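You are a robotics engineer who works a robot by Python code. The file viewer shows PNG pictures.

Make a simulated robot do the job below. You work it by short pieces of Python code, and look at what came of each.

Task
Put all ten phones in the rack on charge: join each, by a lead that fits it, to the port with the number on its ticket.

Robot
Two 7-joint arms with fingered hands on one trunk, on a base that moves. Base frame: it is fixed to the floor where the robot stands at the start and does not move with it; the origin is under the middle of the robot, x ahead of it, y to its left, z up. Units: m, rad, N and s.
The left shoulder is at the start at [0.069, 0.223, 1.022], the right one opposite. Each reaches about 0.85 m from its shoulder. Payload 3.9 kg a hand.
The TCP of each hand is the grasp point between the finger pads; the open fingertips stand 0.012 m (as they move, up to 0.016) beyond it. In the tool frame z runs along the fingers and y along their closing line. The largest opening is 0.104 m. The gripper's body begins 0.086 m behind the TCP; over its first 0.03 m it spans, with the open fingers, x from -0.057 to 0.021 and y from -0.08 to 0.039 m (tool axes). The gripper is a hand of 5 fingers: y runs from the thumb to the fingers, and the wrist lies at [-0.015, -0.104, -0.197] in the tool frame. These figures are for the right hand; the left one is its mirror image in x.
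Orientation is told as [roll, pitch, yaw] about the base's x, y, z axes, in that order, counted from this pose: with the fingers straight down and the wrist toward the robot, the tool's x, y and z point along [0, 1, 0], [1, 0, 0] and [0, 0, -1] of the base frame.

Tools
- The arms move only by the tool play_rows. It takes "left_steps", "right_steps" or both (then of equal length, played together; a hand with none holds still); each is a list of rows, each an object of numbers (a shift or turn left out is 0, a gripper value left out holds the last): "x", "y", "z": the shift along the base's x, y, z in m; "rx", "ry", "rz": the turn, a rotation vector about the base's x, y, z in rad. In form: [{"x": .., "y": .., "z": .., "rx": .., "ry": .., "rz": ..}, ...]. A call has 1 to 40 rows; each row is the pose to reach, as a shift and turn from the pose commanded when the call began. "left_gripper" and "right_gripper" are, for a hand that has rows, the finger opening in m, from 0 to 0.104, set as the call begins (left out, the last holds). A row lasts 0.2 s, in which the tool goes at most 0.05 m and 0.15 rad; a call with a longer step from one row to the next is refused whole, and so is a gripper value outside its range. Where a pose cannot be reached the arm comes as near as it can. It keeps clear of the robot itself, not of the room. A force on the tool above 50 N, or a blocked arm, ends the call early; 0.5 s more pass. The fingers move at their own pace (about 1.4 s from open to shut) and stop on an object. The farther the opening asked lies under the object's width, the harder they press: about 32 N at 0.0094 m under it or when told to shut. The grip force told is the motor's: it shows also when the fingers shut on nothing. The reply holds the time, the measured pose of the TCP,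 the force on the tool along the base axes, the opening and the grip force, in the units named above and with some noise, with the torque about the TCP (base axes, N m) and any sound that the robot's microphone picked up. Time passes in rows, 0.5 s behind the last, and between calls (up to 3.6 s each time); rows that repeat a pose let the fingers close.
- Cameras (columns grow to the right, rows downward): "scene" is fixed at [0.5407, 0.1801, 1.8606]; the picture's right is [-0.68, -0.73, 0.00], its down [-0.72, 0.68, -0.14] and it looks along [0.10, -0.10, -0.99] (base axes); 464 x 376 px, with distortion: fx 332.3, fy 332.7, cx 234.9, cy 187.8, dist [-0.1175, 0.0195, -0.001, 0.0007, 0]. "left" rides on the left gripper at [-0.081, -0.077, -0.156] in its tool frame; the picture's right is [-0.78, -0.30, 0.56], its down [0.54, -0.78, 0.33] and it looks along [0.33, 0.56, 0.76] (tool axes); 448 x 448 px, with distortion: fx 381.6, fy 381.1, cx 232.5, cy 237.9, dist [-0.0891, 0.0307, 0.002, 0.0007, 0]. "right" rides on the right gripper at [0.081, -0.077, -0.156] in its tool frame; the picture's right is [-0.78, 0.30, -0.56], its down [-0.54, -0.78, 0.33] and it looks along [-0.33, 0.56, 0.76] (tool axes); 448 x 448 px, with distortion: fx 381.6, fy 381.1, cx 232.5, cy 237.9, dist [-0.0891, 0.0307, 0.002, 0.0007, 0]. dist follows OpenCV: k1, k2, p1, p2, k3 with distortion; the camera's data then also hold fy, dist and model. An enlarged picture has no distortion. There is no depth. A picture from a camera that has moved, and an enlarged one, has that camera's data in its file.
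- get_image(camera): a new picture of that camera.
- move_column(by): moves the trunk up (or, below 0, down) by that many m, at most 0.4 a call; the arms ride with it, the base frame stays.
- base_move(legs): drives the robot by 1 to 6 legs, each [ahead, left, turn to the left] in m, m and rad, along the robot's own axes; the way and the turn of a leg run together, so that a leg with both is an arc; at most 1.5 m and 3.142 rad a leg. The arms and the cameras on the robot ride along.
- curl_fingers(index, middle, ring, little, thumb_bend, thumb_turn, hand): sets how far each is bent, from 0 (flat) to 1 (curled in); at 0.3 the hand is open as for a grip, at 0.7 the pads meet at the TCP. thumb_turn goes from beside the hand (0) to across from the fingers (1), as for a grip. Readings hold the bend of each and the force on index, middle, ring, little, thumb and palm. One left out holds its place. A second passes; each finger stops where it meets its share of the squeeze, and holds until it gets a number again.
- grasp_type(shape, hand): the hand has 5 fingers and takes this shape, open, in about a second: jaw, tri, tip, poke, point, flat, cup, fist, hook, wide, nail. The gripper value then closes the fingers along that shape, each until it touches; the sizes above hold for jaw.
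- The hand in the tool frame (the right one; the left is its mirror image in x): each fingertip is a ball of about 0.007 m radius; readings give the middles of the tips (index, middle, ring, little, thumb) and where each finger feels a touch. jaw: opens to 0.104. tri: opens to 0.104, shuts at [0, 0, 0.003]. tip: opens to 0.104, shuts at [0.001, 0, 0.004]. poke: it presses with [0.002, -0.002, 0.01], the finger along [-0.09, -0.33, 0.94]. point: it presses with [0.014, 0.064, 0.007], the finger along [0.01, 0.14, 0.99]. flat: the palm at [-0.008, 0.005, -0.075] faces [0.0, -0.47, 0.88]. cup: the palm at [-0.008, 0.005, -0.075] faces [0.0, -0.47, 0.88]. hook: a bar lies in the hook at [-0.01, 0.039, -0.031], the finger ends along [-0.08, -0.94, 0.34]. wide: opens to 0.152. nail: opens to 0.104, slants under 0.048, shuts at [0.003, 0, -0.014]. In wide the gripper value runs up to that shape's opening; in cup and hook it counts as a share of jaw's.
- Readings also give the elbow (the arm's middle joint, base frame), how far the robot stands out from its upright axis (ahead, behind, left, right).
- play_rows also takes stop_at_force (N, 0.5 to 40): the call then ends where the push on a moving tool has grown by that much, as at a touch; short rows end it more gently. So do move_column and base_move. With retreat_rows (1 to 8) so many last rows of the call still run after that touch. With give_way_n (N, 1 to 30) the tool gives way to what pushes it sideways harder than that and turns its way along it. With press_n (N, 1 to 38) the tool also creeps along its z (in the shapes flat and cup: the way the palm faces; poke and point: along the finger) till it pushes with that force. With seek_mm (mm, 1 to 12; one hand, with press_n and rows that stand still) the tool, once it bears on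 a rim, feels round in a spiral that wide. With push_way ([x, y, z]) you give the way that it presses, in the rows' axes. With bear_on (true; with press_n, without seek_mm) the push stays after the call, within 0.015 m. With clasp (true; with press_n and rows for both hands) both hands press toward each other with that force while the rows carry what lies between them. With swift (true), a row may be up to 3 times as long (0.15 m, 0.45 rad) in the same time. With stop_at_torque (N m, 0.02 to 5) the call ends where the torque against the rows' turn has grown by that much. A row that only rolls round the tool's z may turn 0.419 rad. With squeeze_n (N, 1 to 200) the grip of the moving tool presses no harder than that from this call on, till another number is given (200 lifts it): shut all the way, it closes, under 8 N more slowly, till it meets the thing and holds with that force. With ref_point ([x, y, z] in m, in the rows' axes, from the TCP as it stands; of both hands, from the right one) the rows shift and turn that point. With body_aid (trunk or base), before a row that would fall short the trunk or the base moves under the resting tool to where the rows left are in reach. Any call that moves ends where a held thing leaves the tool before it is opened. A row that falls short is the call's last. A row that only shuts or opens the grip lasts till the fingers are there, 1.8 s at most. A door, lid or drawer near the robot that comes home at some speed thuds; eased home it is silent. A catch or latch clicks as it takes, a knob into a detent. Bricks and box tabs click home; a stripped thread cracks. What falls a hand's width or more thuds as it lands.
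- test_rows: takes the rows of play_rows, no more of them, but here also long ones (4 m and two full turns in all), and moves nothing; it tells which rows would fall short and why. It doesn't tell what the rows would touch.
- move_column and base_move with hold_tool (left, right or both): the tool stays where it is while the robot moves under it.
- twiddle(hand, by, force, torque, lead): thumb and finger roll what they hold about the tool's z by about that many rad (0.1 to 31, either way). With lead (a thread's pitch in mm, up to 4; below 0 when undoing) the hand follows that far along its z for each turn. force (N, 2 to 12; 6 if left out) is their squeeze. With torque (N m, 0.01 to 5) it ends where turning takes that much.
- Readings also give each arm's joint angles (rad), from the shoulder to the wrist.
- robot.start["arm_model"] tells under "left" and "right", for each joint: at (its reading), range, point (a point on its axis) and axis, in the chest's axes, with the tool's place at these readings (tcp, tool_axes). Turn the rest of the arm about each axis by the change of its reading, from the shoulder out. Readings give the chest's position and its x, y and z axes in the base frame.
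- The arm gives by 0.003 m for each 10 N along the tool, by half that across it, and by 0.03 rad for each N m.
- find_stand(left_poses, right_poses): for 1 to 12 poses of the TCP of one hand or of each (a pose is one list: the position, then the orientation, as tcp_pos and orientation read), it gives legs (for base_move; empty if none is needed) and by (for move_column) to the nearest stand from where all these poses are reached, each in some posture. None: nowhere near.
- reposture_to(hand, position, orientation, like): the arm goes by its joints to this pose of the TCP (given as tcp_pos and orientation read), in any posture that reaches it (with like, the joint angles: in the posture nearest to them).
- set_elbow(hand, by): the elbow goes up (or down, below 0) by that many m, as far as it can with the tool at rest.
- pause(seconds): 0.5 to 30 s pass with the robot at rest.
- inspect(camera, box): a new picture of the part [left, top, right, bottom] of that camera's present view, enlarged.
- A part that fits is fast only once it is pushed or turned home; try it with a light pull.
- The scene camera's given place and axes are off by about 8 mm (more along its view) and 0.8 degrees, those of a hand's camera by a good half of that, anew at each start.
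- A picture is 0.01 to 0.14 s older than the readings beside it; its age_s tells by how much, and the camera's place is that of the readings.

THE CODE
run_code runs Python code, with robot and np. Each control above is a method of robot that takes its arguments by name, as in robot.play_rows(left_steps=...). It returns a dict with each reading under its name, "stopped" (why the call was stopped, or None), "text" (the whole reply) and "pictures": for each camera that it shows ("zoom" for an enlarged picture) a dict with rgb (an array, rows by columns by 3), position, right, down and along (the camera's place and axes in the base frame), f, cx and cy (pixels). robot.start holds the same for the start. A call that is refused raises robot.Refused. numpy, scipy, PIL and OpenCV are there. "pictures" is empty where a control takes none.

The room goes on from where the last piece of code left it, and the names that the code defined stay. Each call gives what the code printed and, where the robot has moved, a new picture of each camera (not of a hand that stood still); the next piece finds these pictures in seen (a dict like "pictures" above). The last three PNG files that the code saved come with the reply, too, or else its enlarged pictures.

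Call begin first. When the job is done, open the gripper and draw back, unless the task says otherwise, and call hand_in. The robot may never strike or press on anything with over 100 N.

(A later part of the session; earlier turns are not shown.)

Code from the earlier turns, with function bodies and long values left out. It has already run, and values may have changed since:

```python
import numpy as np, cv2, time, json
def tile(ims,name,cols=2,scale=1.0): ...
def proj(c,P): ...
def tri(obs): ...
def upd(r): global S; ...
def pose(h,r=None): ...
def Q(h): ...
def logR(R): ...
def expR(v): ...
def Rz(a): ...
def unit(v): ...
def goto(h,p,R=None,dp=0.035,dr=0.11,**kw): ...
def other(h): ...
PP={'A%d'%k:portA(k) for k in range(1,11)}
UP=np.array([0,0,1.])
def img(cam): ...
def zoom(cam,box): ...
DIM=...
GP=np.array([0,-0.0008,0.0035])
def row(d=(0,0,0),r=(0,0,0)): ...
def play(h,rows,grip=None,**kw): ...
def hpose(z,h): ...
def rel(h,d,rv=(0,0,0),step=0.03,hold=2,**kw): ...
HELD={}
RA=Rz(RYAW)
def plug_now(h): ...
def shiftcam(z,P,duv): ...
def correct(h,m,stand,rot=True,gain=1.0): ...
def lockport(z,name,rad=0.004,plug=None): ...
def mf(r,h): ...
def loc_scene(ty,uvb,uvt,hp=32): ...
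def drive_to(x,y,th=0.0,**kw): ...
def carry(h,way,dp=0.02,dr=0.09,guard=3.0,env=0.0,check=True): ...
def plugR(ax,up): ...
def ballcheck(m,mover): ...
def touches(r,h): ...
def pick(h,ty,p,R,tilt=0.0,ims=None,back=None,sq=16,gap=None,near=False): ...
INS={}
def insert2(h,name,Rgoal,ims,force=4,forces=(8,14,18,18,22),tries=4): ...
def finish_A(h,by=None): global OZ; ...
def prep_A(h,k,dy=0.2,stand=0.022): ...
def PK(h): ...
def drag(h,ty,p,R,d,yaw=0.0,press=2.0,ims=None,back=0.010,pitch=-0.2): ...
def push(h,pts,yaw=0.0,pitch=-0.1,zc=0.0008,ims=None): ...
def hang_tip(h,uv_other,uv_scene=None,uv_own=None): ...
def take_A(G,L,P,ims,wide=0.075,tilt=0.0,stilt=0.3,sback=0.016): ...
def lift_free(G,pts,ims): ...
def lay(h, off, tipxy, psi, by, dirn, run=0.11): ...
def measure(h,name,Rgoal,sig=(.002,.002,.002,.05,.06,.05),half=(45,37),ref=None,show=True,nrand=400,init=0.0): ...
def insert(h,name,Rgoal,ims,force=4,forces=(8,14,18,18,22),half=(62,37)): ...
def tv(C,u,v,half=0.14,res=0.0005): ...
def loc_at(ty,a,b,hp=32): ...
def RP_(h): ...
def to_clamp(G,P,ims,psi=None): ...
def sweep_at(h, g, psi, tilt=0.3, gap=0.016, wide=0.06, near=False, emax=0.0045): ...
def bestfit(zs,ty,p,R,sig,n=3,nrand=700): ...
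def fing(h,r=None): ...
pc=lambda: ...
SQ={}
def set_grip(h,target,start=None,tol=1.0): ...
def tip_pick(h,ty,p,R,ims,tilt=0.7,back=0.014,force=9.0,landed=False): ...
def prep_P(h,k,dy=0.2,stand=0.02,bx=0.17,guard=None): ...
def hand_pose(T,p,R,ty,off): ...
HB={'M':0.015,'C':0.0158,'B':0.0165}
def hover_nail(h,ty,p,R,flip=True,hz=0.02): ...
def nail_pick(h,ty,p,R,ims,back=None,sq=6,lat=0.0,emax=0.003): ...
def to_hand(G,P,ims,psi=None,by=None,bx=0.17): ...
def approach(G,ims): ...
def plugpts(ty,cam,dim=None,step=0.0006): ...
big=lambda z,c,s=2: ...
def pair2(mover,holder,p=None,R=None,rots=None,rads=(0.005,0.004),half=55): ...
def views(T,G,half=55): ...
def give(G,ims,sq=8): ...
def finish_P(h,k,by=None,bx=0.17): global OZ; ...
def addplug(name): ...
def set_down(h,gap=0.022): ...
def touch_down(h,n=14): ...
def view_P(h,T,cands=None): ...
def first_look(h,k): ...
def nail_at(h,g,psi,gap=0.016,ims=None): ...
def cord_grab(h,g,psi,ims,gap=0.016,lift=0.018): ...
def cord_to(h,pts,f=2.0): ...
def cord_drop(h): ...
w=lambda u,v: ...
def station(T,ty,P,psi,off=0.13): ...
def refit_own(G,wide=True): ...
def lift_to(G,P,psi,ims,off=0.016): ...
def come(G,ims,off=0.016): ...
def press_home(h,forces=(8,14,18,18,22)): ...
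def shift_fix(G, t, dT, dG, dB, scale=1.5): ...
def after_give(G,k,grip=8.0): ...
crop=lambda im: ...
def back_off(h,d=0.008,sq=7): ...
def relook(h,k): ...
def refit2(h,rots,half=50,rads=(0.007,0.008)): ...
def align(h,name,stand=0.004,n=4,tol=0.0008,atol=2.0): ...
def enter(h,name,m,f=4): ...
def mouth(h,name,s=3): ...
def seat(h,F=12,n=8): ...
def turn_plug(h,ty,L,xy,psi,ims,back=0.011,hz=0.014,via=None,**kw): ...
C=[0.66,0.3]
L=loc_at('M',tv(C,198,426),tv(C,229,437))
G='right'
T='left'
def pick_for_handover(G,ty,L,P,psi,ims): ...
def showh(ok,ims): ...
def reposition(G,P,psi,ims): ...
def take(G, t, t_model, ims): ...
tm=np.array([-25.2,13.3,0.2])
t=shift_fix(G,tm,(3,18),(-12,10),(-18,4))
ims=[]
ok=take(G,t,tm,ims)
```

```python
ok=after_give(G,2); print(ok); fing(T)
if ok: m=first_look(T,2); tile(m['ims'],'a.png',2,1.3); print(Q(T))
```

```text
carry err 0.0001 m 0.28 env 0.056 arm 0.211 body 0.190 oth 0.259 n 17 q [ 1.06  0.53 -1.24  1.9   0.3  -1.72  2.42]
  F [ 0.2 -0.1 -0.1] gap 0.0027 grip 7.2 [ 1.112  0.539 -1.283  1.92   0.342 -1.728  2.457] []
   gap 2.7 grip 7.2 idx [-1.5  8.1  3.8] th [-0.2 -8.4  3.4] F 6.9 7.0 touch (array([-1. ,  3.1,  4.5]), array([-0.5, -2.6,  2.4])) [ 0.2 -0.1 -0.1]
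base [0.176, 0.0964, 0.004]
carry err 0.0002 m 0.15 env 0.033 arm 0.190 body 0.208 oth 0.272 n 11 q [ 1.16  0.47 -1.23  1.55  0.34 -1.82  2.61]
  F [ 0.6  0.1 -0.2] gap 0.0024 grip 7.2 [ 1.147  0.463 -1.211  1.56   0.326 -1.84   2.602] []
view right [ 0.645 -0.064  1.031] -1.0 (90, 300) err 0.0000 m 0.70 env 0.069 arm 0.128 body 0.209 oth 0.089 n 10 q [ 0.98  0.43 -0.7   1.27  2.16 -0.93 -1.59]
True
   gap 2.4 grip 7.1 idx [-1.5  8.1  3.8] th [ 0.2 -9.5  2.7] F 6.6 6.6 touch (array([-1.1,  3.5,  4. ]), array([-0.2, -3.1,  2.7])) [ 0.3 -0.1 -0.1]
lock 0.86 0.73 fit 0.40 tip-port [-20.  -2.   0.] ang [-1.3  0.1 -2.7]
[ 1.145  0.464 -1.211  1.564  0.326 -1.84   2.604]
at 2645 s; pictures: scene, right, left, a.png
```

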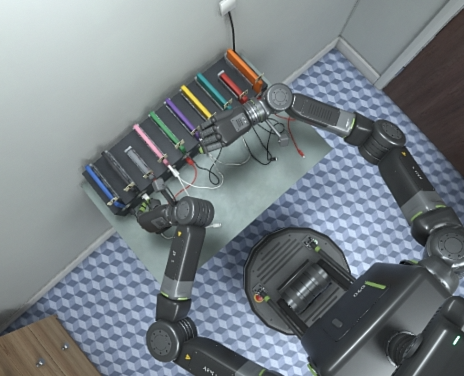

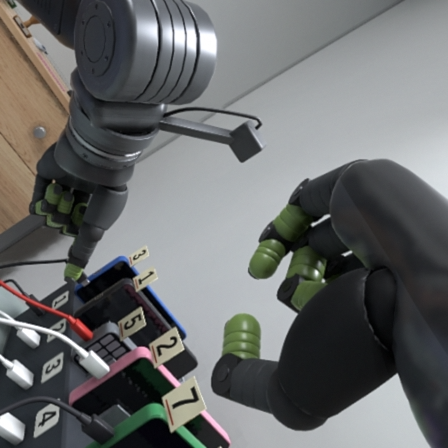

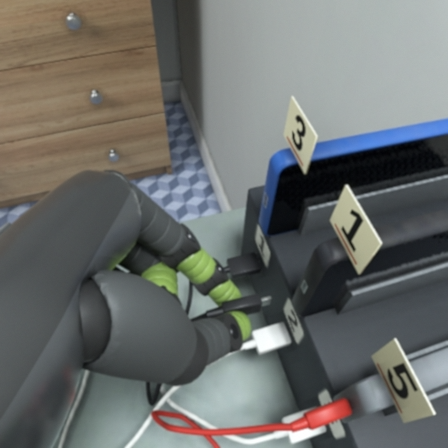

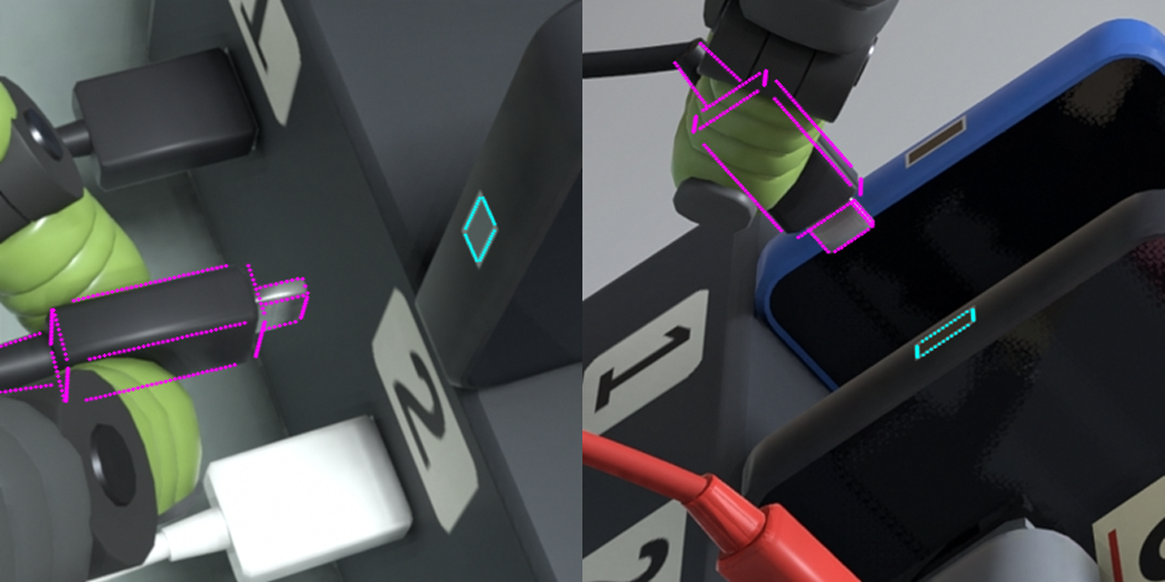

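```python
def try_in(h,k,m):
    name='P%d'%k; correct(h,m,0.006); m=align(h,name)
    if m is None: return None
    m2,snd=enter(h,name,m); fing(h); tile([cv2.resize(i,(560,560)) for i in m['ims']]+mouth(h,name),'a.png',2,0.9); return m2
m2=try_in(T,2,m)
```

```text
lock 0.78 0.99 fit 0.38 tip-port [-5.5 -0.5  0.5] ang [ 0.2 -3.1  0.1]
lock 0.74 0.99 fit 0.38 tip-port [-3.6 -0.1 -0.3] ang [ 0.4 -0.   0.3]
  advance stopped in row 8 (le [-1.7  0.7 -0.1] []
  press 4 [-25.6 179.7 914.3] [-3.5  0.1 -0.4] 7.2 []
lock 0.44 0.99 fit 0.35 tip-port [ 0.  -0.9  0.8] ang [ 1.2 -1.6 -0.6]
   gap 0.9 grip 7.2 idx [-1.5  8.1  3.8] th [ 0.4 -8.8  2.8] F 6.6 6.5 touch (array([-0.8,  2.9,  4. ]), array([ 0.3, -3.3,  2.9])) [-3.5  0.1 -0.4]
at 2652 s; pictures: scene, left, a.png
```

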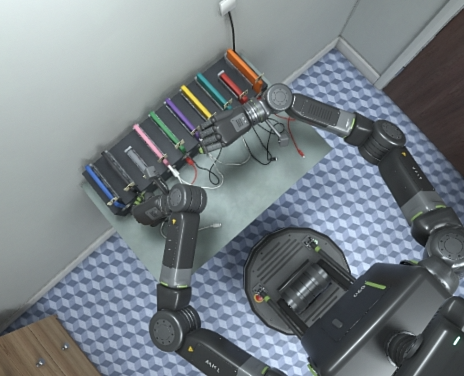

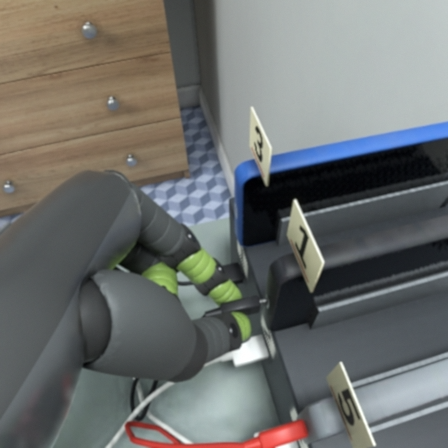

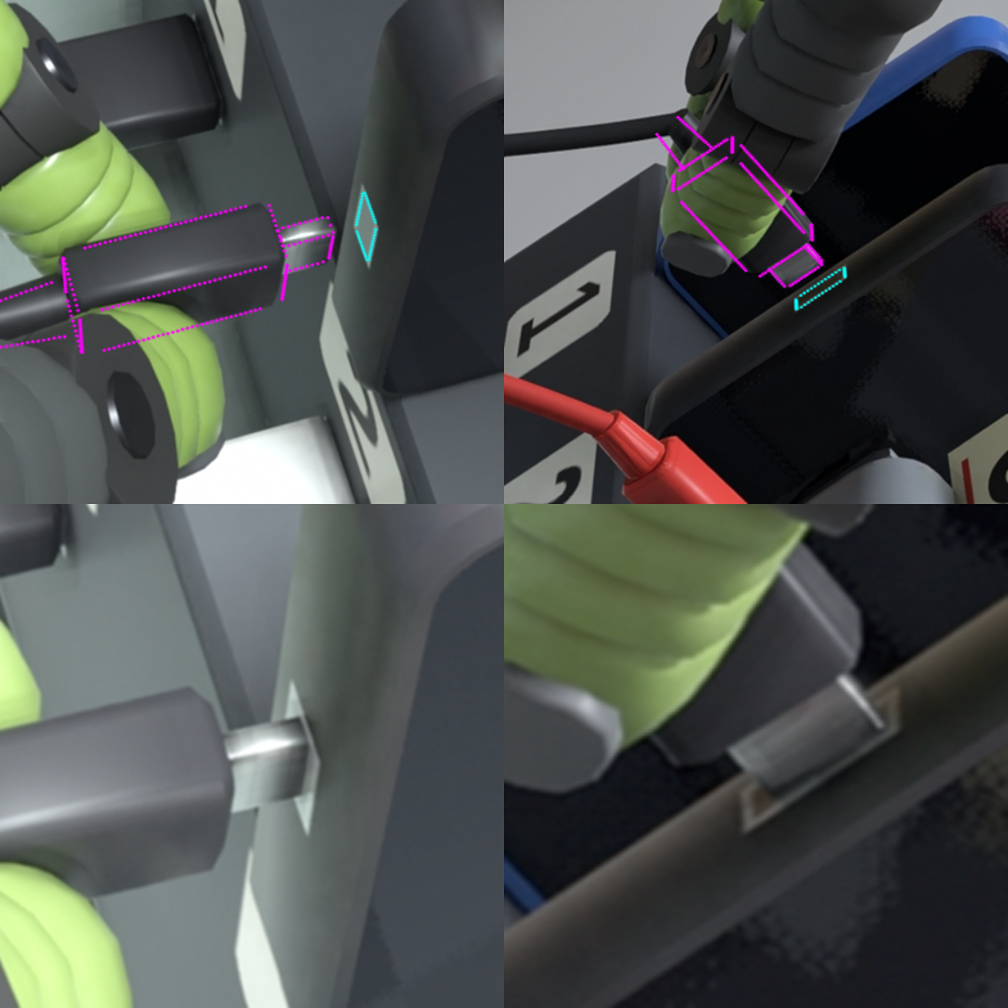

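```python
def drive_home(h,k):
    name='P%d'%k
    if SQ[h]<15: r=play(h,[row()]*4,grip=0.0,squeeze_n=17); SQ[h]=17; fing(h)
    snd=press_home(h,(7,10,12))
    if snd: seat(h,12,10)
    fing(h); tile(mouth(h,name),'a.png',2,0.8); return bool(snd)
print(drive_home(T,2))
```

```text
gap 1.2 grip 17.2 idx [-2.   7.7  3.8] th [-0.3 -6.6  3.4] F 17.0 17.0 touch (array([-1.1,  4.2,  3.2]), array([-0.3, -3.2,  3. ])) [-4.2  0.1 -0.4]
  press 7 [-25.6 180.  913.8] [-6.1  0.6 -1. ] 17.4 []
  press 10 [-20.9 179.4 913.8] [-7.4  0.3 -0.7] 17.0 ['heard: snap']
  seat [-19.9 179.2 912.9] [-9.9  0.2 -1.1] []
   gap 0.4 grip 16.8 idx [-1.4  7.4  4.5] th [ 0.5 -6.4  2.5] F 16.4 16.4 touch (array([-0.9,  4.2,  3.7]), array([ 0.6, -2.7,  3.5])) [-9.9  0.2 -1.1]
True
at 2660 s; pictures: scene, left, a.png
```

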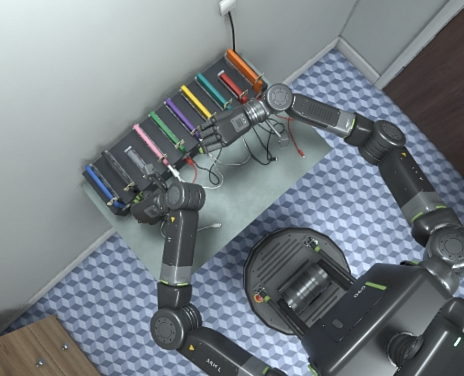

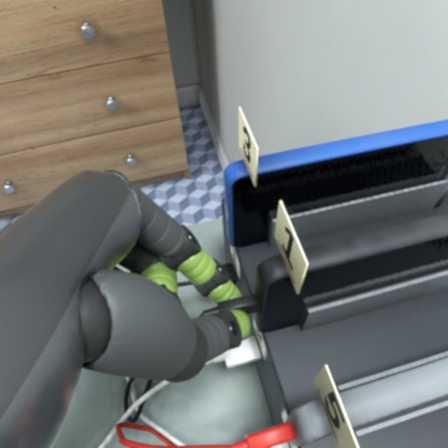

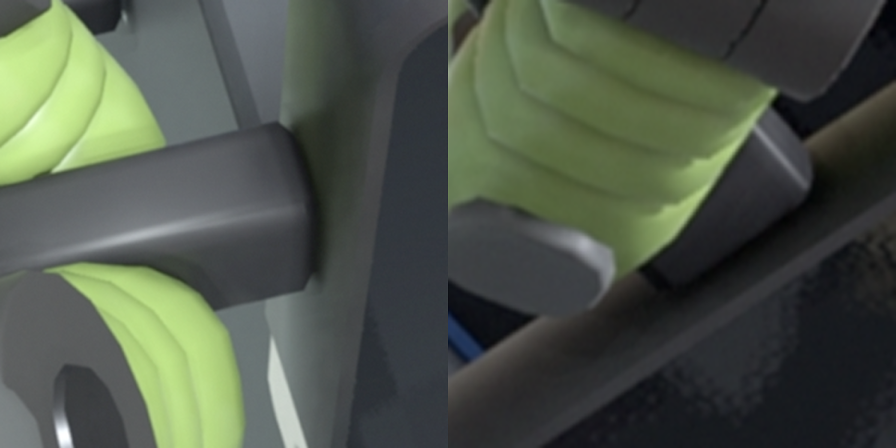

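```python
finish_P(T,2,0.22,0.14); addplug('P2')
```

```text
released at [-1.8  0.  -1.4] []
parked True [ 1.47  1.77 -1.36  2.1   1.64 -0.97 -0.01] [ 1.27  1.78 -1.19  2.09  1.68 -0.93 -0.05]
base [0.1385, 0.2247, 0.005]
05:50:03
at 2678 s; pictures: scene, right, left, a.png, b.png
```

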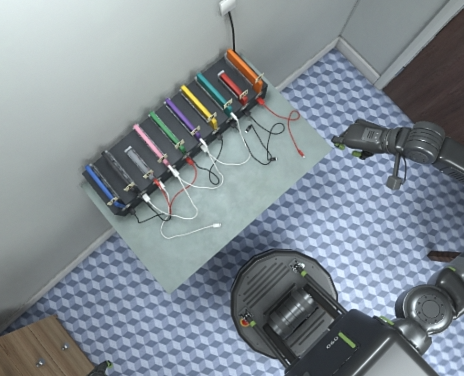

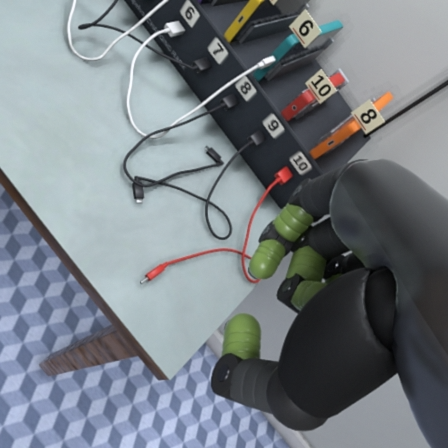

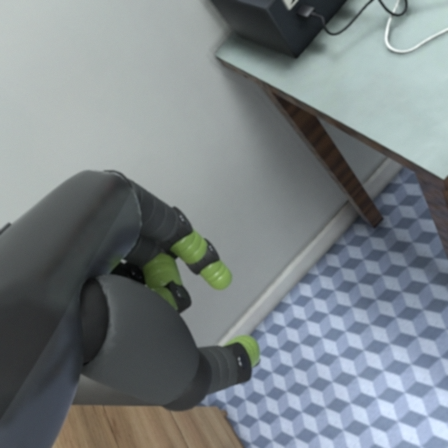

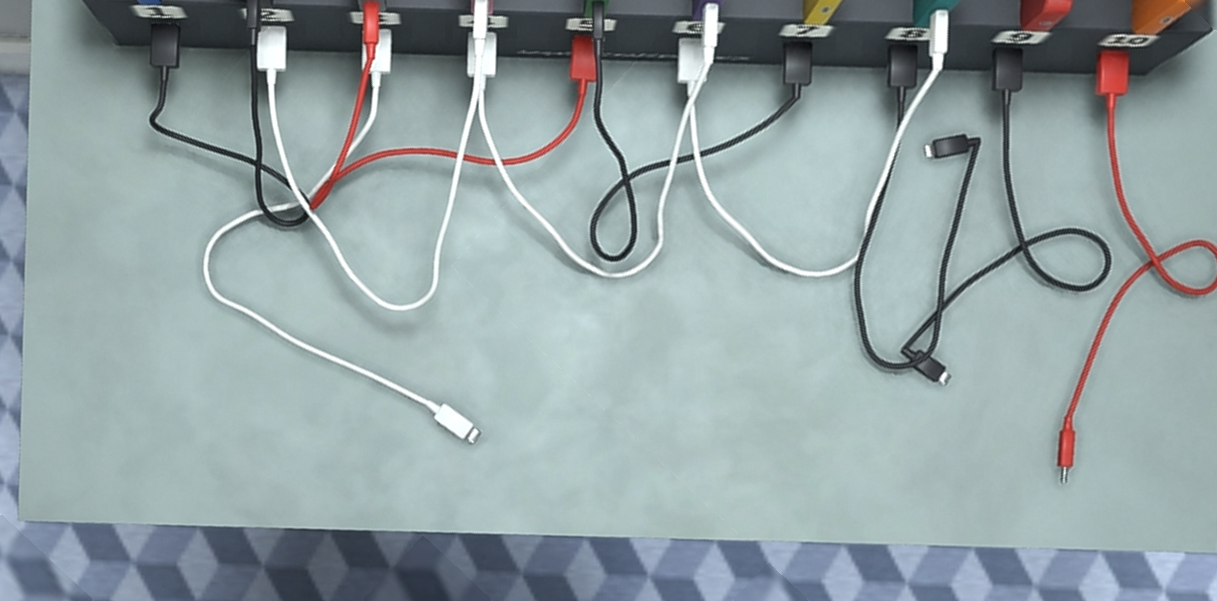

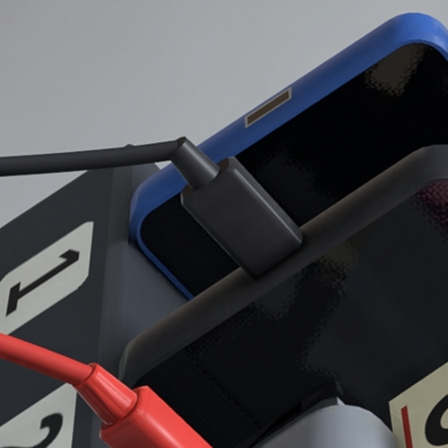

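```python
L=loc_scene('C',(454,422),(478,438)); G='right'; T='left'
drive_to(0.15,0.27)
ims=[]; ok=pick_for_handover(G,'C',L,[0.725,0.40,0.885],-0.4,ims); print(ok); showh(ok,ims)
```

```text
C [0.601  0.1894 0.7838] psi -126 fit 0.74
base [0.1503, 0.2697, 0.009]
  T [ 1.13  1.11 -1.45  1.34  2.45 -0.95  1.58]
  fit 0.41 [0.6027 0.1895 0.7838] psi -127 tips [-4.1  1.6 28.2] [ 1.02  0.38 -1.43  1.79  0.41 -1.85  1.91]
  fit 0.41 tips in plug frame [-4.1  1.7 28.2] dyaw -0.5
  touch -1.6 True
  fit 0.55 tips in plug frame [-5.4 -0.9  4.1] dyaw 1.1
   gap 7.2 grip 6.3 idx [  3.8   8.6 -14.2] th [  3.5 -12.9 -14.9] F 7.2 5.1 touch (array([ 2.7,  6.8, -9.6]), array([  3.4,  -7.9, -12.4])) [-0.6 -0.9  3.3]
   gap 6.6 grip 5.5 idx [  3.9   9.2 -12.9] th [  3.5 -12.9 -14.9] F 4.6 4.6 touch (array([ 2.3,  4.4, -9.3]), array([  3.5,  -8.3, -11.7])) [-0.1 -0.1  0.1]
  in hand [ 1.9  1.5 -1.2] [ 5.1 -0.6  1.7] fit 0.36
carry err 0.0002 m 0.26 env 0.015 arm 0.164 body 0.178 oth 0.125 n 26 q [ 1.36 -0.01 -1.43  0.93  1.43 -0.9  -0.24]
  F [ 0.4 -0.  -0.2] gap 0.0055 grip 6.1 [ 1.342  0.009 -1.4    0.96   1.393 -0.915 -0.229] []
   gap 5.5 grip 6.1 idx [  4.6   8.  -12.6] th [  3.7 -13.9 -15.1] F 4.9 4.9 touch (array([ 1.4,  3. , -9.5]), array([  2.8,  -8.4, -11.3])) [ 0.4 -0.  -0.2]
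  own fit 0.27 [  7.3   5.6 -19.4] [np.float64(0.27), np.float64(0.26), np.float64(0.21), np.float64(0.17), np.float64(0.15)]
  come err 0.0000 m 0.51 env 0.050 arm 0.238 body 0.281 oth 0.013 n 7 q [ 1.12  0.88 -1.35  1.44  2.05 -0.81  2.13]
   gap 5.5 grip 5.9 idx [  4.6   8.  -12.6] th [  3.7 -13.9 -15.1] F 5.0 4.9 touch (array([  1.9,   2.8, -10.1]), array([  2.5,  -8.2, -11.2])) [-0.3 -0.   0.1]
  tips in plug frame [-26.9  13.   -3. ]
True
at 2708 s; pictures: scene, right, left, b.png, a.png
```

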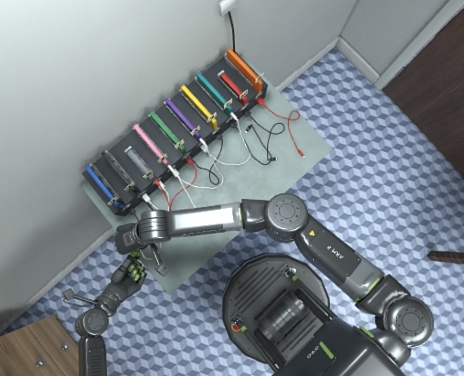

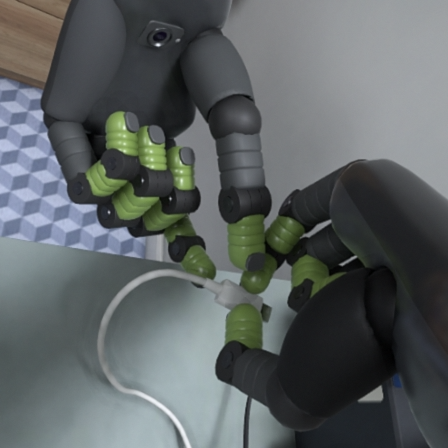

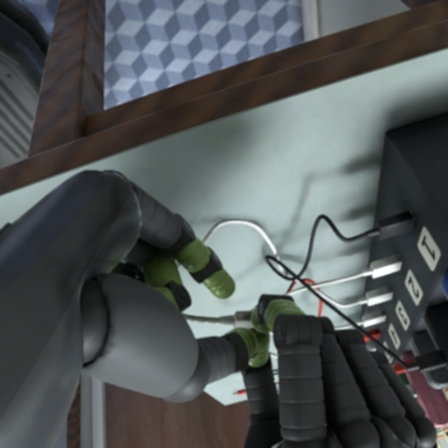

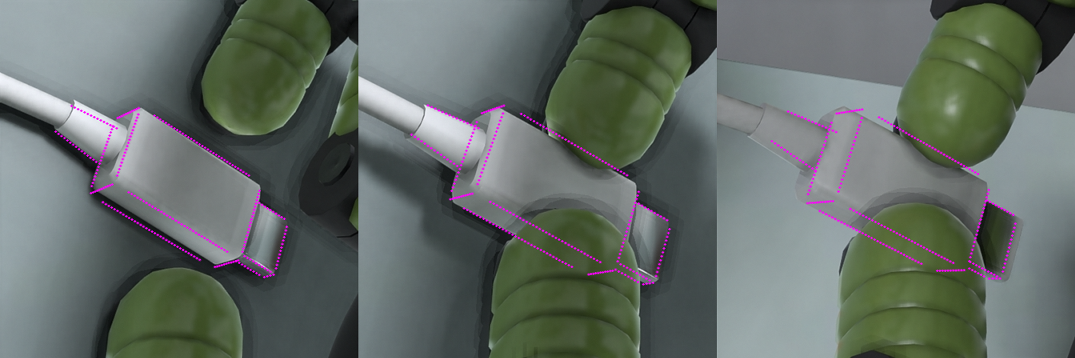

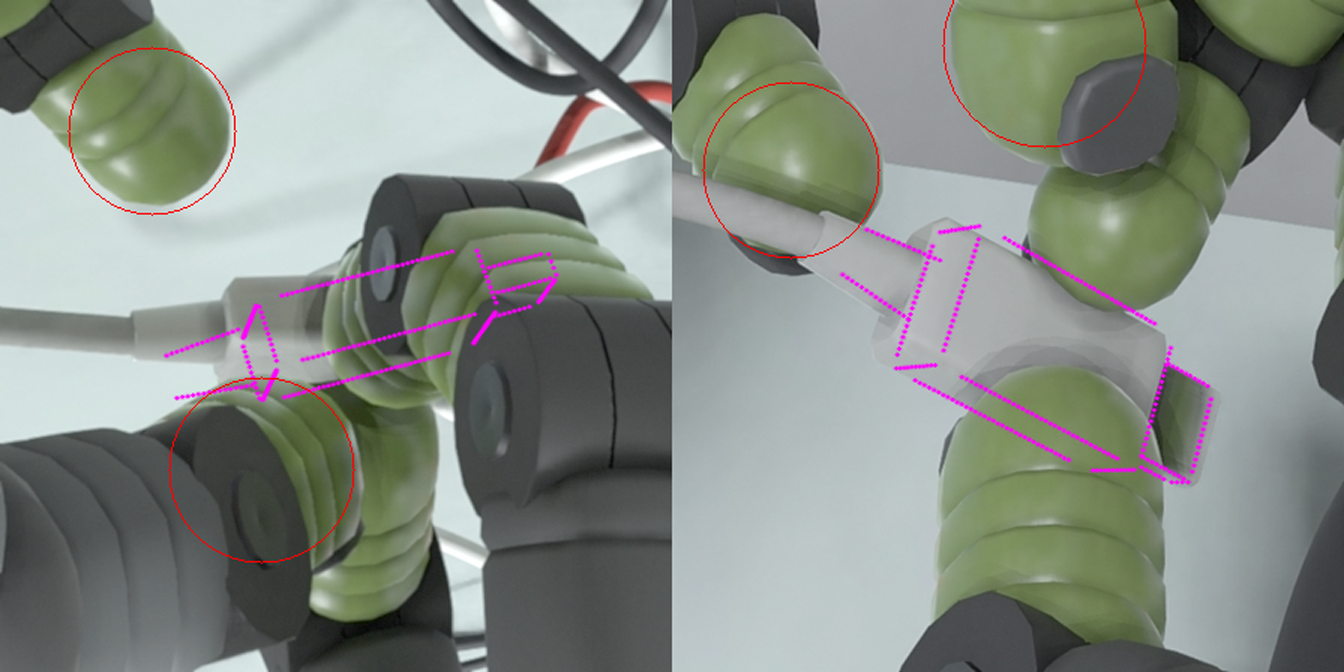

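```python
zs=INS['zs']; s_=1.5
Pe,e1=tri([(zs[0],(133/s_,335/s_)),(zs[1],((812-672)/s_,237/s_))]); Pb,e2=tri([(zs[0],(228/s_,326/s_)),(zs[1],((905-672)/s_,288/s_))])
print(Pe,Pb,e1,e2,unit(Pb-Pe),np.linalg.norm(Pb-Pe)); p,R=plug_now(G); print(R[:,0])
R1=plugR(R[:,0],UP)@expR([0,-0.2,0])
m=pair2(T,G,Pb+0.0213*R1[:,0],R1,[(a,b,0) for a in (-0.1,0,0.1) for b in (-0.1,0,0.1)],rads=(0.003,0.003))
tile([m['ims'][0],ballcheck(m,T)],'a.png',2,1.5)
```

```text
[0.6954 0.4105 0.8816] [0.7034 0.407  0.882 ] [0.0004, 0.0004] [0.0004, 0.0004] [ 0.9149 -0.4021  0.0368] 0.008657298278952093
[ 0.9382 -0.3318 -0.0983]
  fit 0.29 views differ [-1.1  1.8  1.9] rpy [  6.9  -6.7 -22.7] left tips in plug frame [-24.7  12.7   0.5]
at 2708 s; pictures: a.png
```

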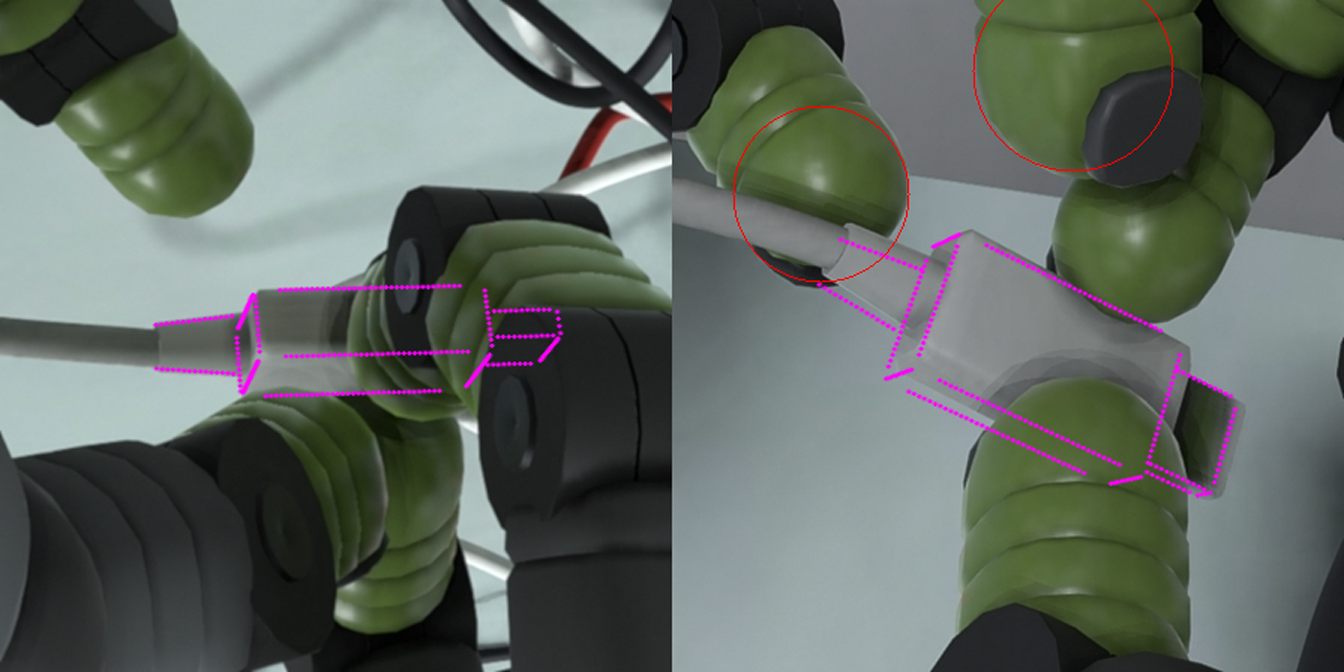

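```python
def tips_model(G,n=4):
    T=other(G); H=HELD[G]; est=[]
    for k in range(n):
        pM,RM=hpose(img(T),T); pH,RH=hpose(img(G),G); est.append((RH@H['Rt']).T@(pM+RM@GP-pH-RH@H['pt'])*1e3)
    return np.mean(est,0)
def turn_and_take(G,m,ims):
    T=other(G); ty=HELD[G]['ty']; bias=m['rel']*1e3-tips_model(G); print('  bias',bias.round(1))
    p,R=plug_now(G); _,RT=hand_pose(T,p,R,ty,0); pT,R0_=pose(T); rv=logR(RT@R0_.T)*0.85
    if np.linalg.norm(rv)>0.06: rel(T,R0_@GP-expR(rv)@R0_@GP,rv,hold=3)
    tm=tips_model(G); return take(G,tm+bias,tm,ims)
ims=[]; ok=turn_and_take(G,m,ims); print(ok); tile(ims,'a.png',2,1.1)
```

```text
bias [ 1.2 -0.1 -1.5]
  F [ 0.4  0.3 -0. ]
  off [-0.2  1.4  0.1]
  tips in plug frame [-17.   -1.8   2.9]
   gap 0.0 grip 4.9 idx [-0.7  5.3  5.1] th [ -0.4 -11.    4.4] F 6.3 6.9 touch (array([-2.4,  1.8,  5. ]), array([ 0. , -6.6,  6.3])) [-0.5  0.6  0.8]
   gap 4.8 grip 6.4 idx [  4.6   8.  -12.6] th [  2.6 -12.8 -14.5] F 6.0 8.4 touch (array([ 1.6,  3.1, -9.6]), array([  3.8,  -8.4, -13. ])) [ 0.4 -0.8 -0.8]
   gap 0.0 grip 5.3 idx [-0.7  5.3  5.1] th [  0.9 -10.6   2.9] F 6.9 6.9 touch (array([-1.3,  1.9,  3.9]), array([-0.2, -4.4,  3.8])) [-0.   0.2  0. ]
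   gap 0.0 grip 6.9 idx [-2.4  6.6  4.3] th [-0.2 -9.6  3.5] F 7.7 7.8 touch (array([-1.4,  1.6,  3.8]), array([ 0.3, -5.6,  3.5])) [-0.1  0.2  0.1]
  in hand [ 1.  -2.   0.3] [ 2.  -1.  -7.9] fit 0.46 differ [-0.4 -0.5  2.9]
True
at 2717 s; pictures: scene, right, left, a.png
```

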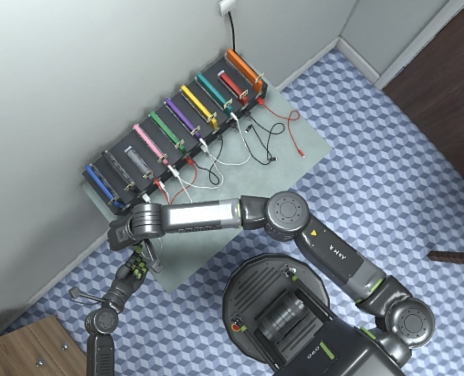

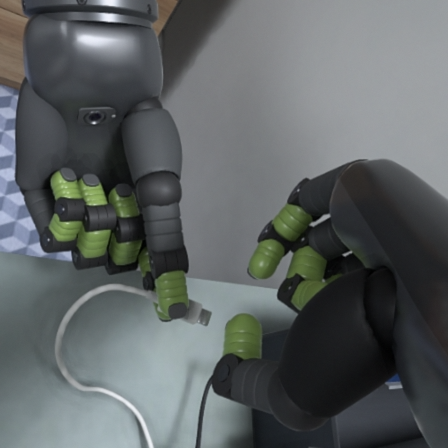

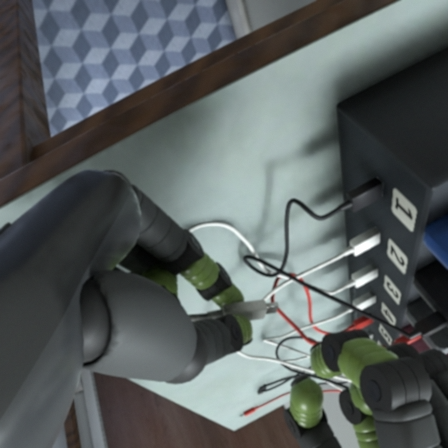

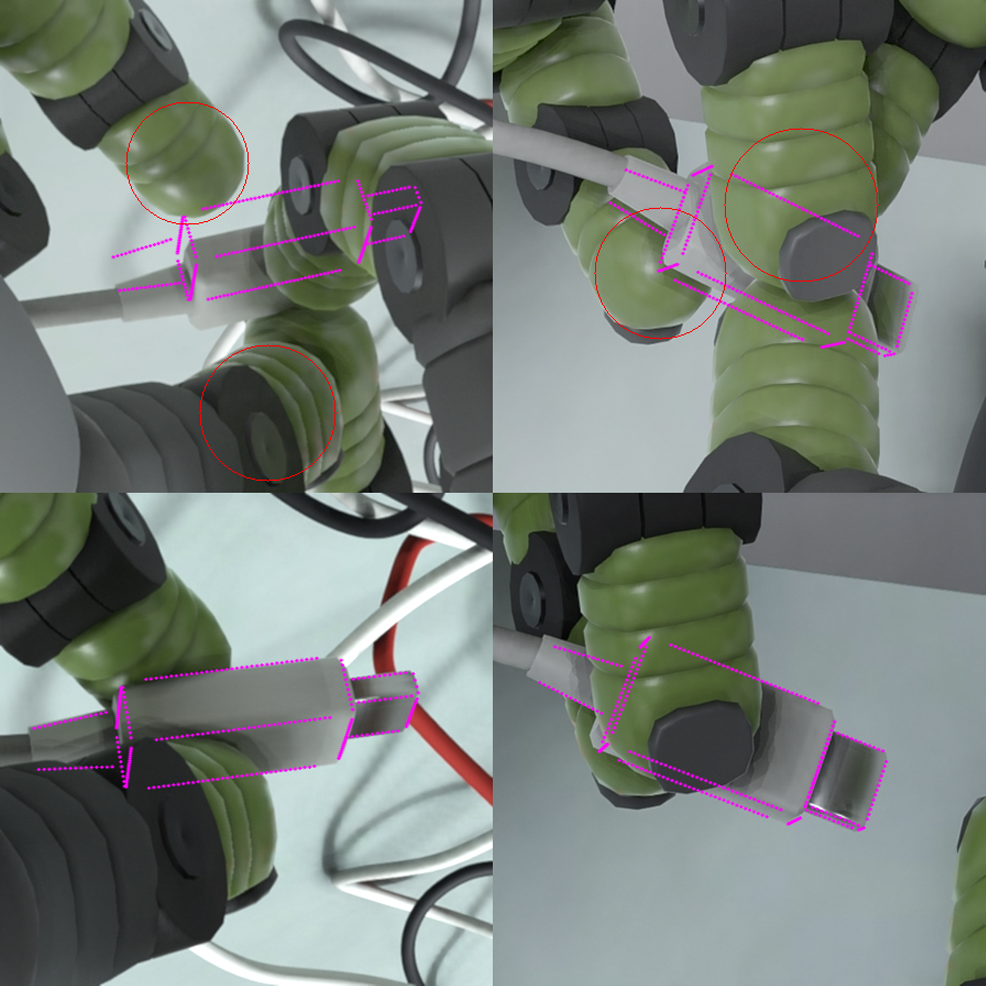

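```python
ok=after_give(G,1); print(ok); fing(T)
if ok:
    m=first_look(T,1); print(Q(T))
    if m['sc']>0.3 and m['sa']>0.55 and m['sb']>0.5: m2=try_in(T,1,m)
    else: tile(m['ims'],'a.png',2,1.3)
```

```text
carry err 0.0002 m 0.18 env 0.054 arm 0.210 body 0.187 oth 0.205 n 17 q [ 1.09  0.49 -1.3   1.89  0.26 -1.83  2.56]
  F [ 0.2 -0.1  0.1] gap 0.0 grip 7.1 [ 1.41   0.522 -1.665  1.895  0.508 -1.726  2.829] []
   gap 0.0 grip 7.1 idx [-1.6  5.9  3.7] th [ -0.5 -10.9   4. ] F 7.1 7.3 touch (array([-1.5,  1.6,  3.9]), array([-0.2, -4.9,  4. ])) [ 0.2 -0.1  0.1]
base [0.1716, 0.1586, 0.002]
carry err 0.0002 m 0.05 env 0.023 arm 0.172 body 0.205 oth 0.195 n 9 q [ 1.14  0.37 -1.2   1.45  0.24 -1.92  2.67]
  F [ 0.5 -0.1  0.2] gap 0.0 grip 7.0 [ 1.386  0.424 -1.571  1.47   0.574 -1.827  2.909] []
view right [ 0.647 -0.004  1.031] -0.65 (90, 300) err 0.0000 m 0.71 env 0.057 arm 0.114 body 0.196 oth 0.103 n 9 q [ 0.91  0.39 -0.61  1.19  2.15 -0.89 -1.36]
True
   gap 0.0 grip 6.9 idx [-1.6  5.8  5.5] th [  0.1 -10.1   4.4] F 7.7 7.8 touch (array([-1.1,  1.8,  4.6]), array([-0.1, -5.5,  4.1])) [-0.3  0.   0. ]
lock 0.88 0.38 fit 0.32 tip-port [-25.   -1.1   8.5] ang [-0.2  0.5  6.6]
[ 1.391  0.422 -1.587  1.468  0.583 -1.82   2.92 ]
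at 2734 s; pictures: scene, right, left, a.png
```

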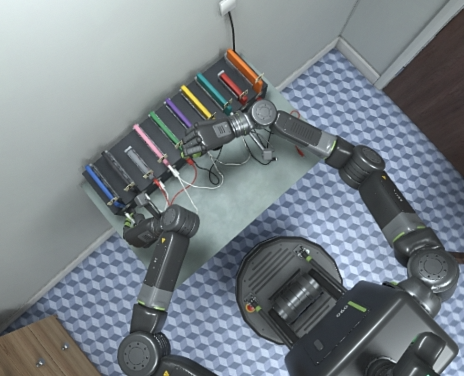

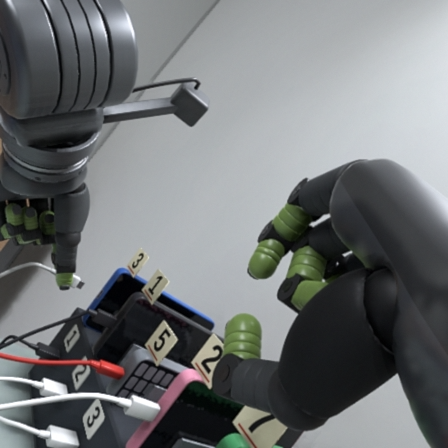

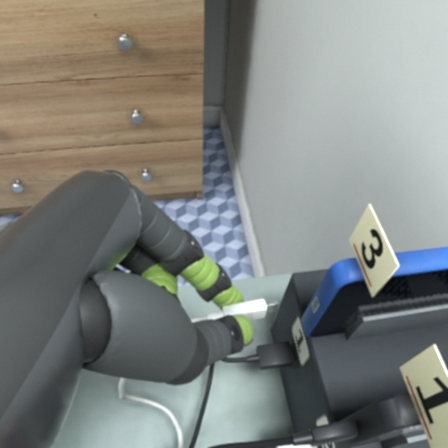

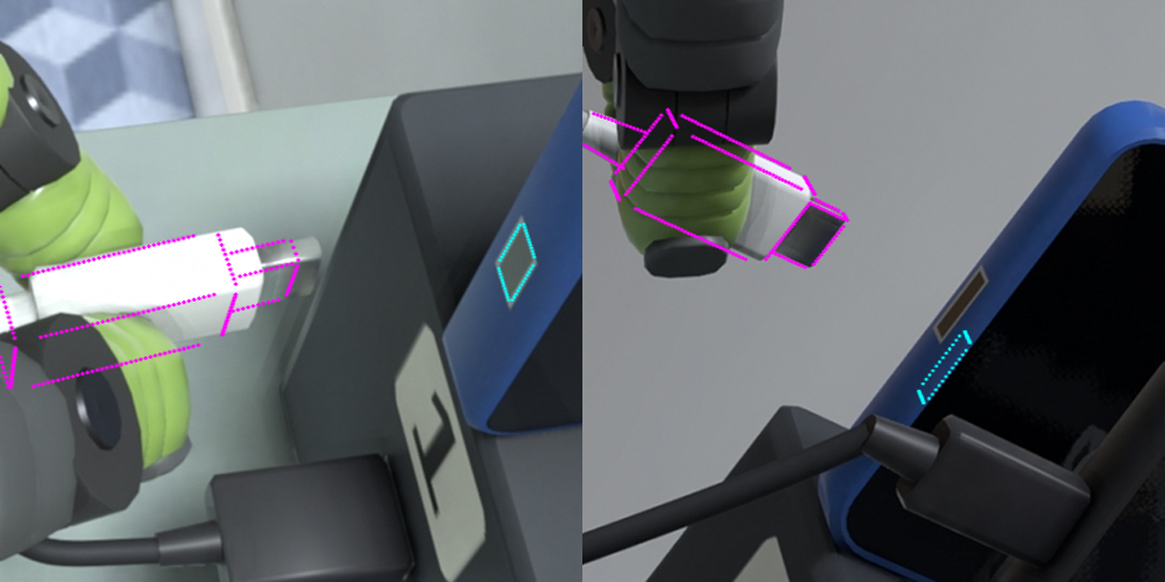

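```python
def hint_ref(h,k,uv):
    name='P%d'%k; box=INS['ref']['box']; z=zoom(other(h),box); d=np.array(uv,float)-proj(z,PP[name]); print('  hint shift px',d.round(1))
    z2,s,_=lockport(shiftcam(z,PP[name],d),name,rad=0.0012); z2['box']=box; print('  lock %.2f'%s,proj(z2,PP[name]))
    INS['ref']=z2
    m=measure(h,name,RA,ref=z2,sig=(.003,.003,.004,.08,.1,.08),half=(55,37),nrand=1000,show=False,init=1); INS['m']=m; return m
m=hint_ref(T,1,((961-582)/1.3,303/1.3)); tile(m['ims'],'a.png',2,1.3)
```

```text
hint shift px [  9.6 -16.7]
  lock 0.18 [290.9046 234.3564]
lock 0.88 1.00 fit 0.44 tip-port [-19.8   3.3  -1.4] ang [-1.5 -0.   5.3]
at 2734 s; pictures: a.png
```

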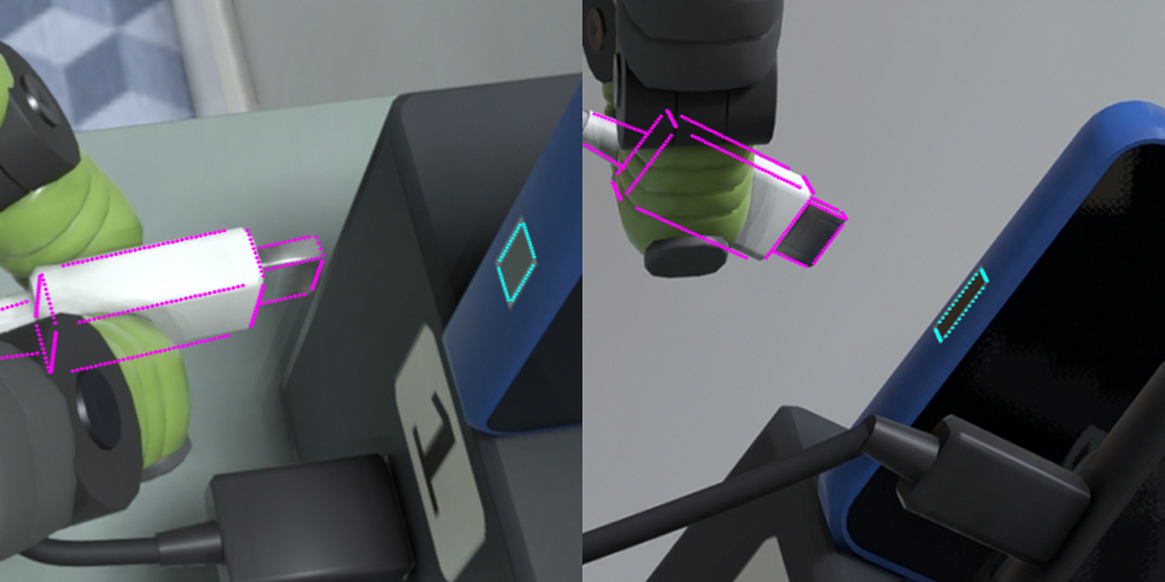

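```python
m2=try_in(T,1,m); print(Q(T))
```

```text
lock 0.81 1.00 fit 0.53 tip-port [-6.  -1.   0.4] ang [ 0.3 -1.3 -0.7]
lock 0.79 1.00 fit 0.52 tip-port [-4.6 -0.9  0.5] ang [ 1.4 -1.2 -0.7]
lock 0.80 1.00 fit 0.52 tip-port [-4.1 -0.2  1.2] ang [ 1.  -1.4 -1.1]
lock 0.78 1.00 fit 0.53 tip-port [-4.1  0.  -0.1] ang [ 1.6 -1.8 -1.2]
  advance stopped in row 9 (le [-0.3  0.9  0. ] []
  press 4 [-28.3 242.3 913.3] [-3.2  0.4  0.1] 7.4 []
lock 0.43 1.00 fit 0.40 tip-port [ 1.8  0.9 -0.6] ang [ 1.6 -1.9 -1. ]
   gap 0.0 grip 7.4 idx [-1.6  5.8  5.5] th [ -1.1 -10.5   3.5] F 7.8 7.6 touch (array([-0.2,  1.5,  3.9]), array([-1.4, -4.9,  4.2])) [-3.2  0.4  0.1]
[ 1.398  0.415 -1.599  1.412  0.545 -1.724  2.82 ]
at 2743 s; pictures: scene, left, a.png
```

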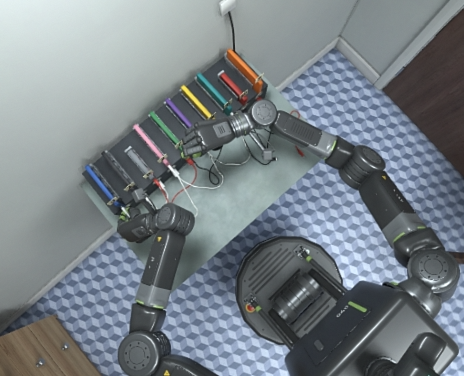

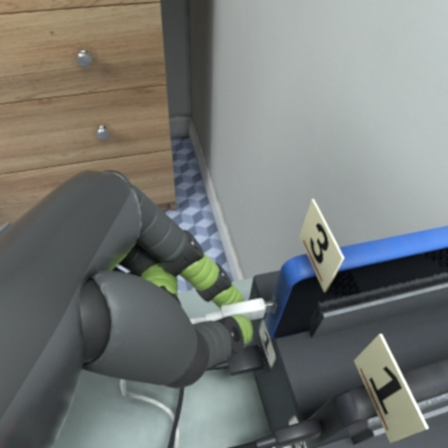

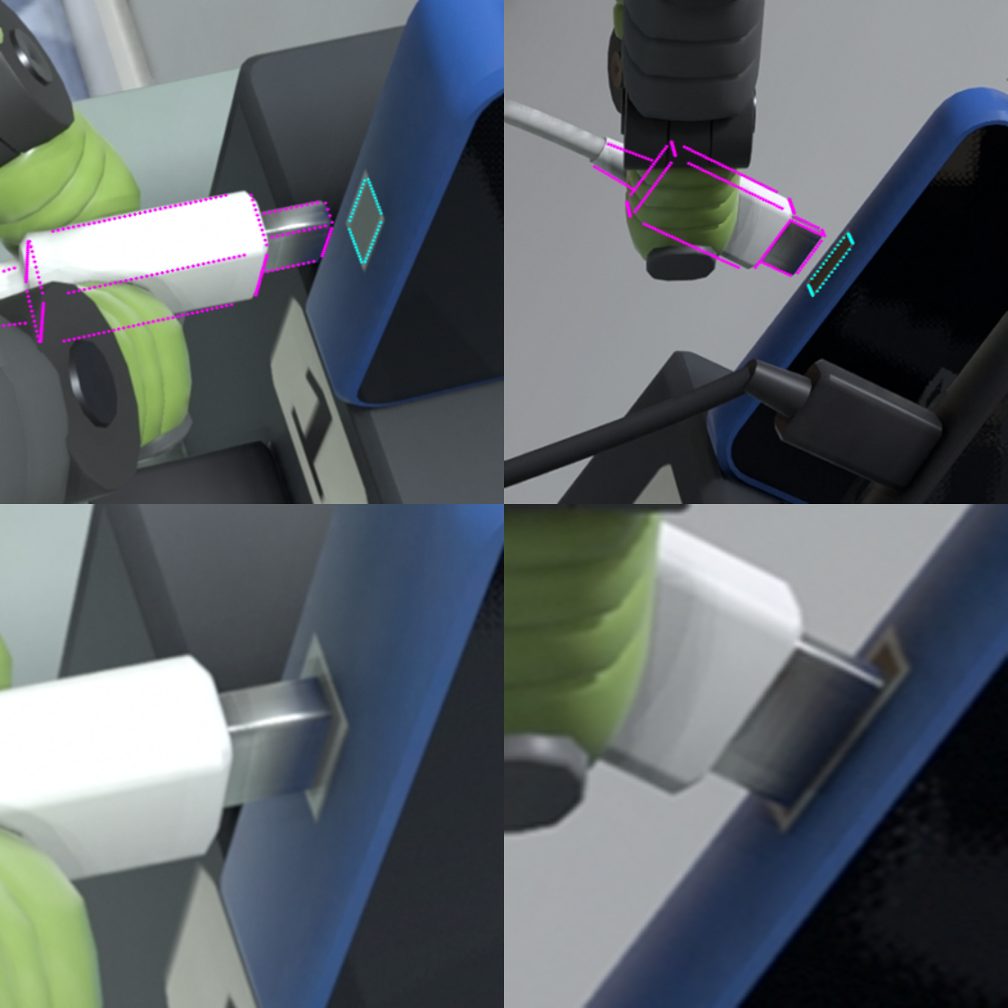

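```python
print(drive_home(T,1))
```

```text
gap 0.0 grip 16.7 idx [-0.8  5.3  3.7] th [ -1.1 -10.5   3.5] F 17.3 16.8 touch (array([-1.7,  0.9,  3.8]), array([-0.3, -4.9,  3.6])) [-3.2  0.4  0.2]
  press 7 [-27.  242.  912.3] [-5.9  0.5  0.4] 17.3 []
  press 10 [-22.5 242.5 913. ] [-6.8  0.7  0.2] 17.0 ['heard: snap']
  seat [-20.4 242.7 913.4] [-10.5   0.5   0.8] []
   gap 0.0 grip 17.5 idx [-0.8  5.3  3.7] th [  0.7 -10.1   2.5] F 17.5 18.0 touch (array([-1.2,  1.3,  3.8]), array([-0.2, -4.7,  1.9])) [-10.5   0.5   0.8]
True
at 2751 s; pictures: scene, left, a.png
```

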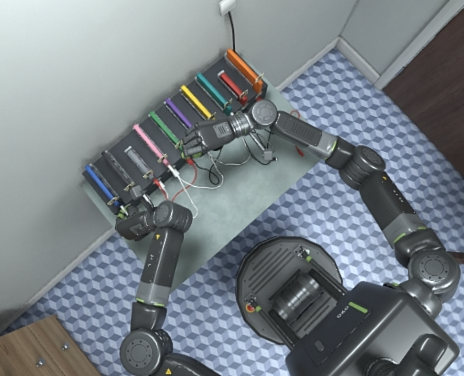

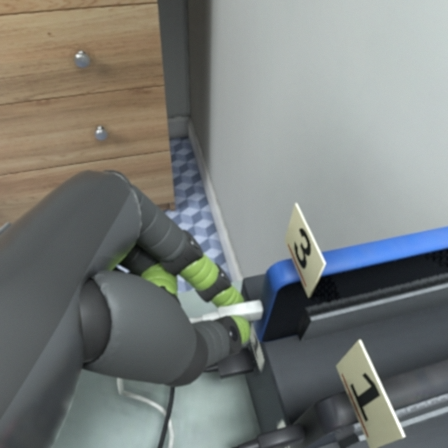

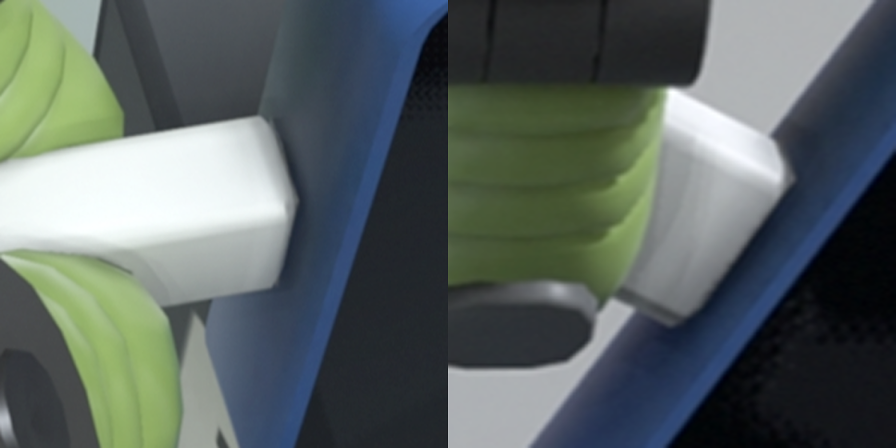

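```python
finish_P(T,1,-0.1,0.15); addplug('P1')
```

```text
released at [-0.5 -0.2  0.4] []
parked True [ 1.66  1.76 -1.52  2.09  1.62 -1.01 -0.02] [ 1.07  1.83 -1.03  2.1   1.73 -0.87 -0.06]
base [0.1505, -0.0966, -0.003]
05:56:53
at 2771 s; pictures: scene, right, left, a.png, b.png
```

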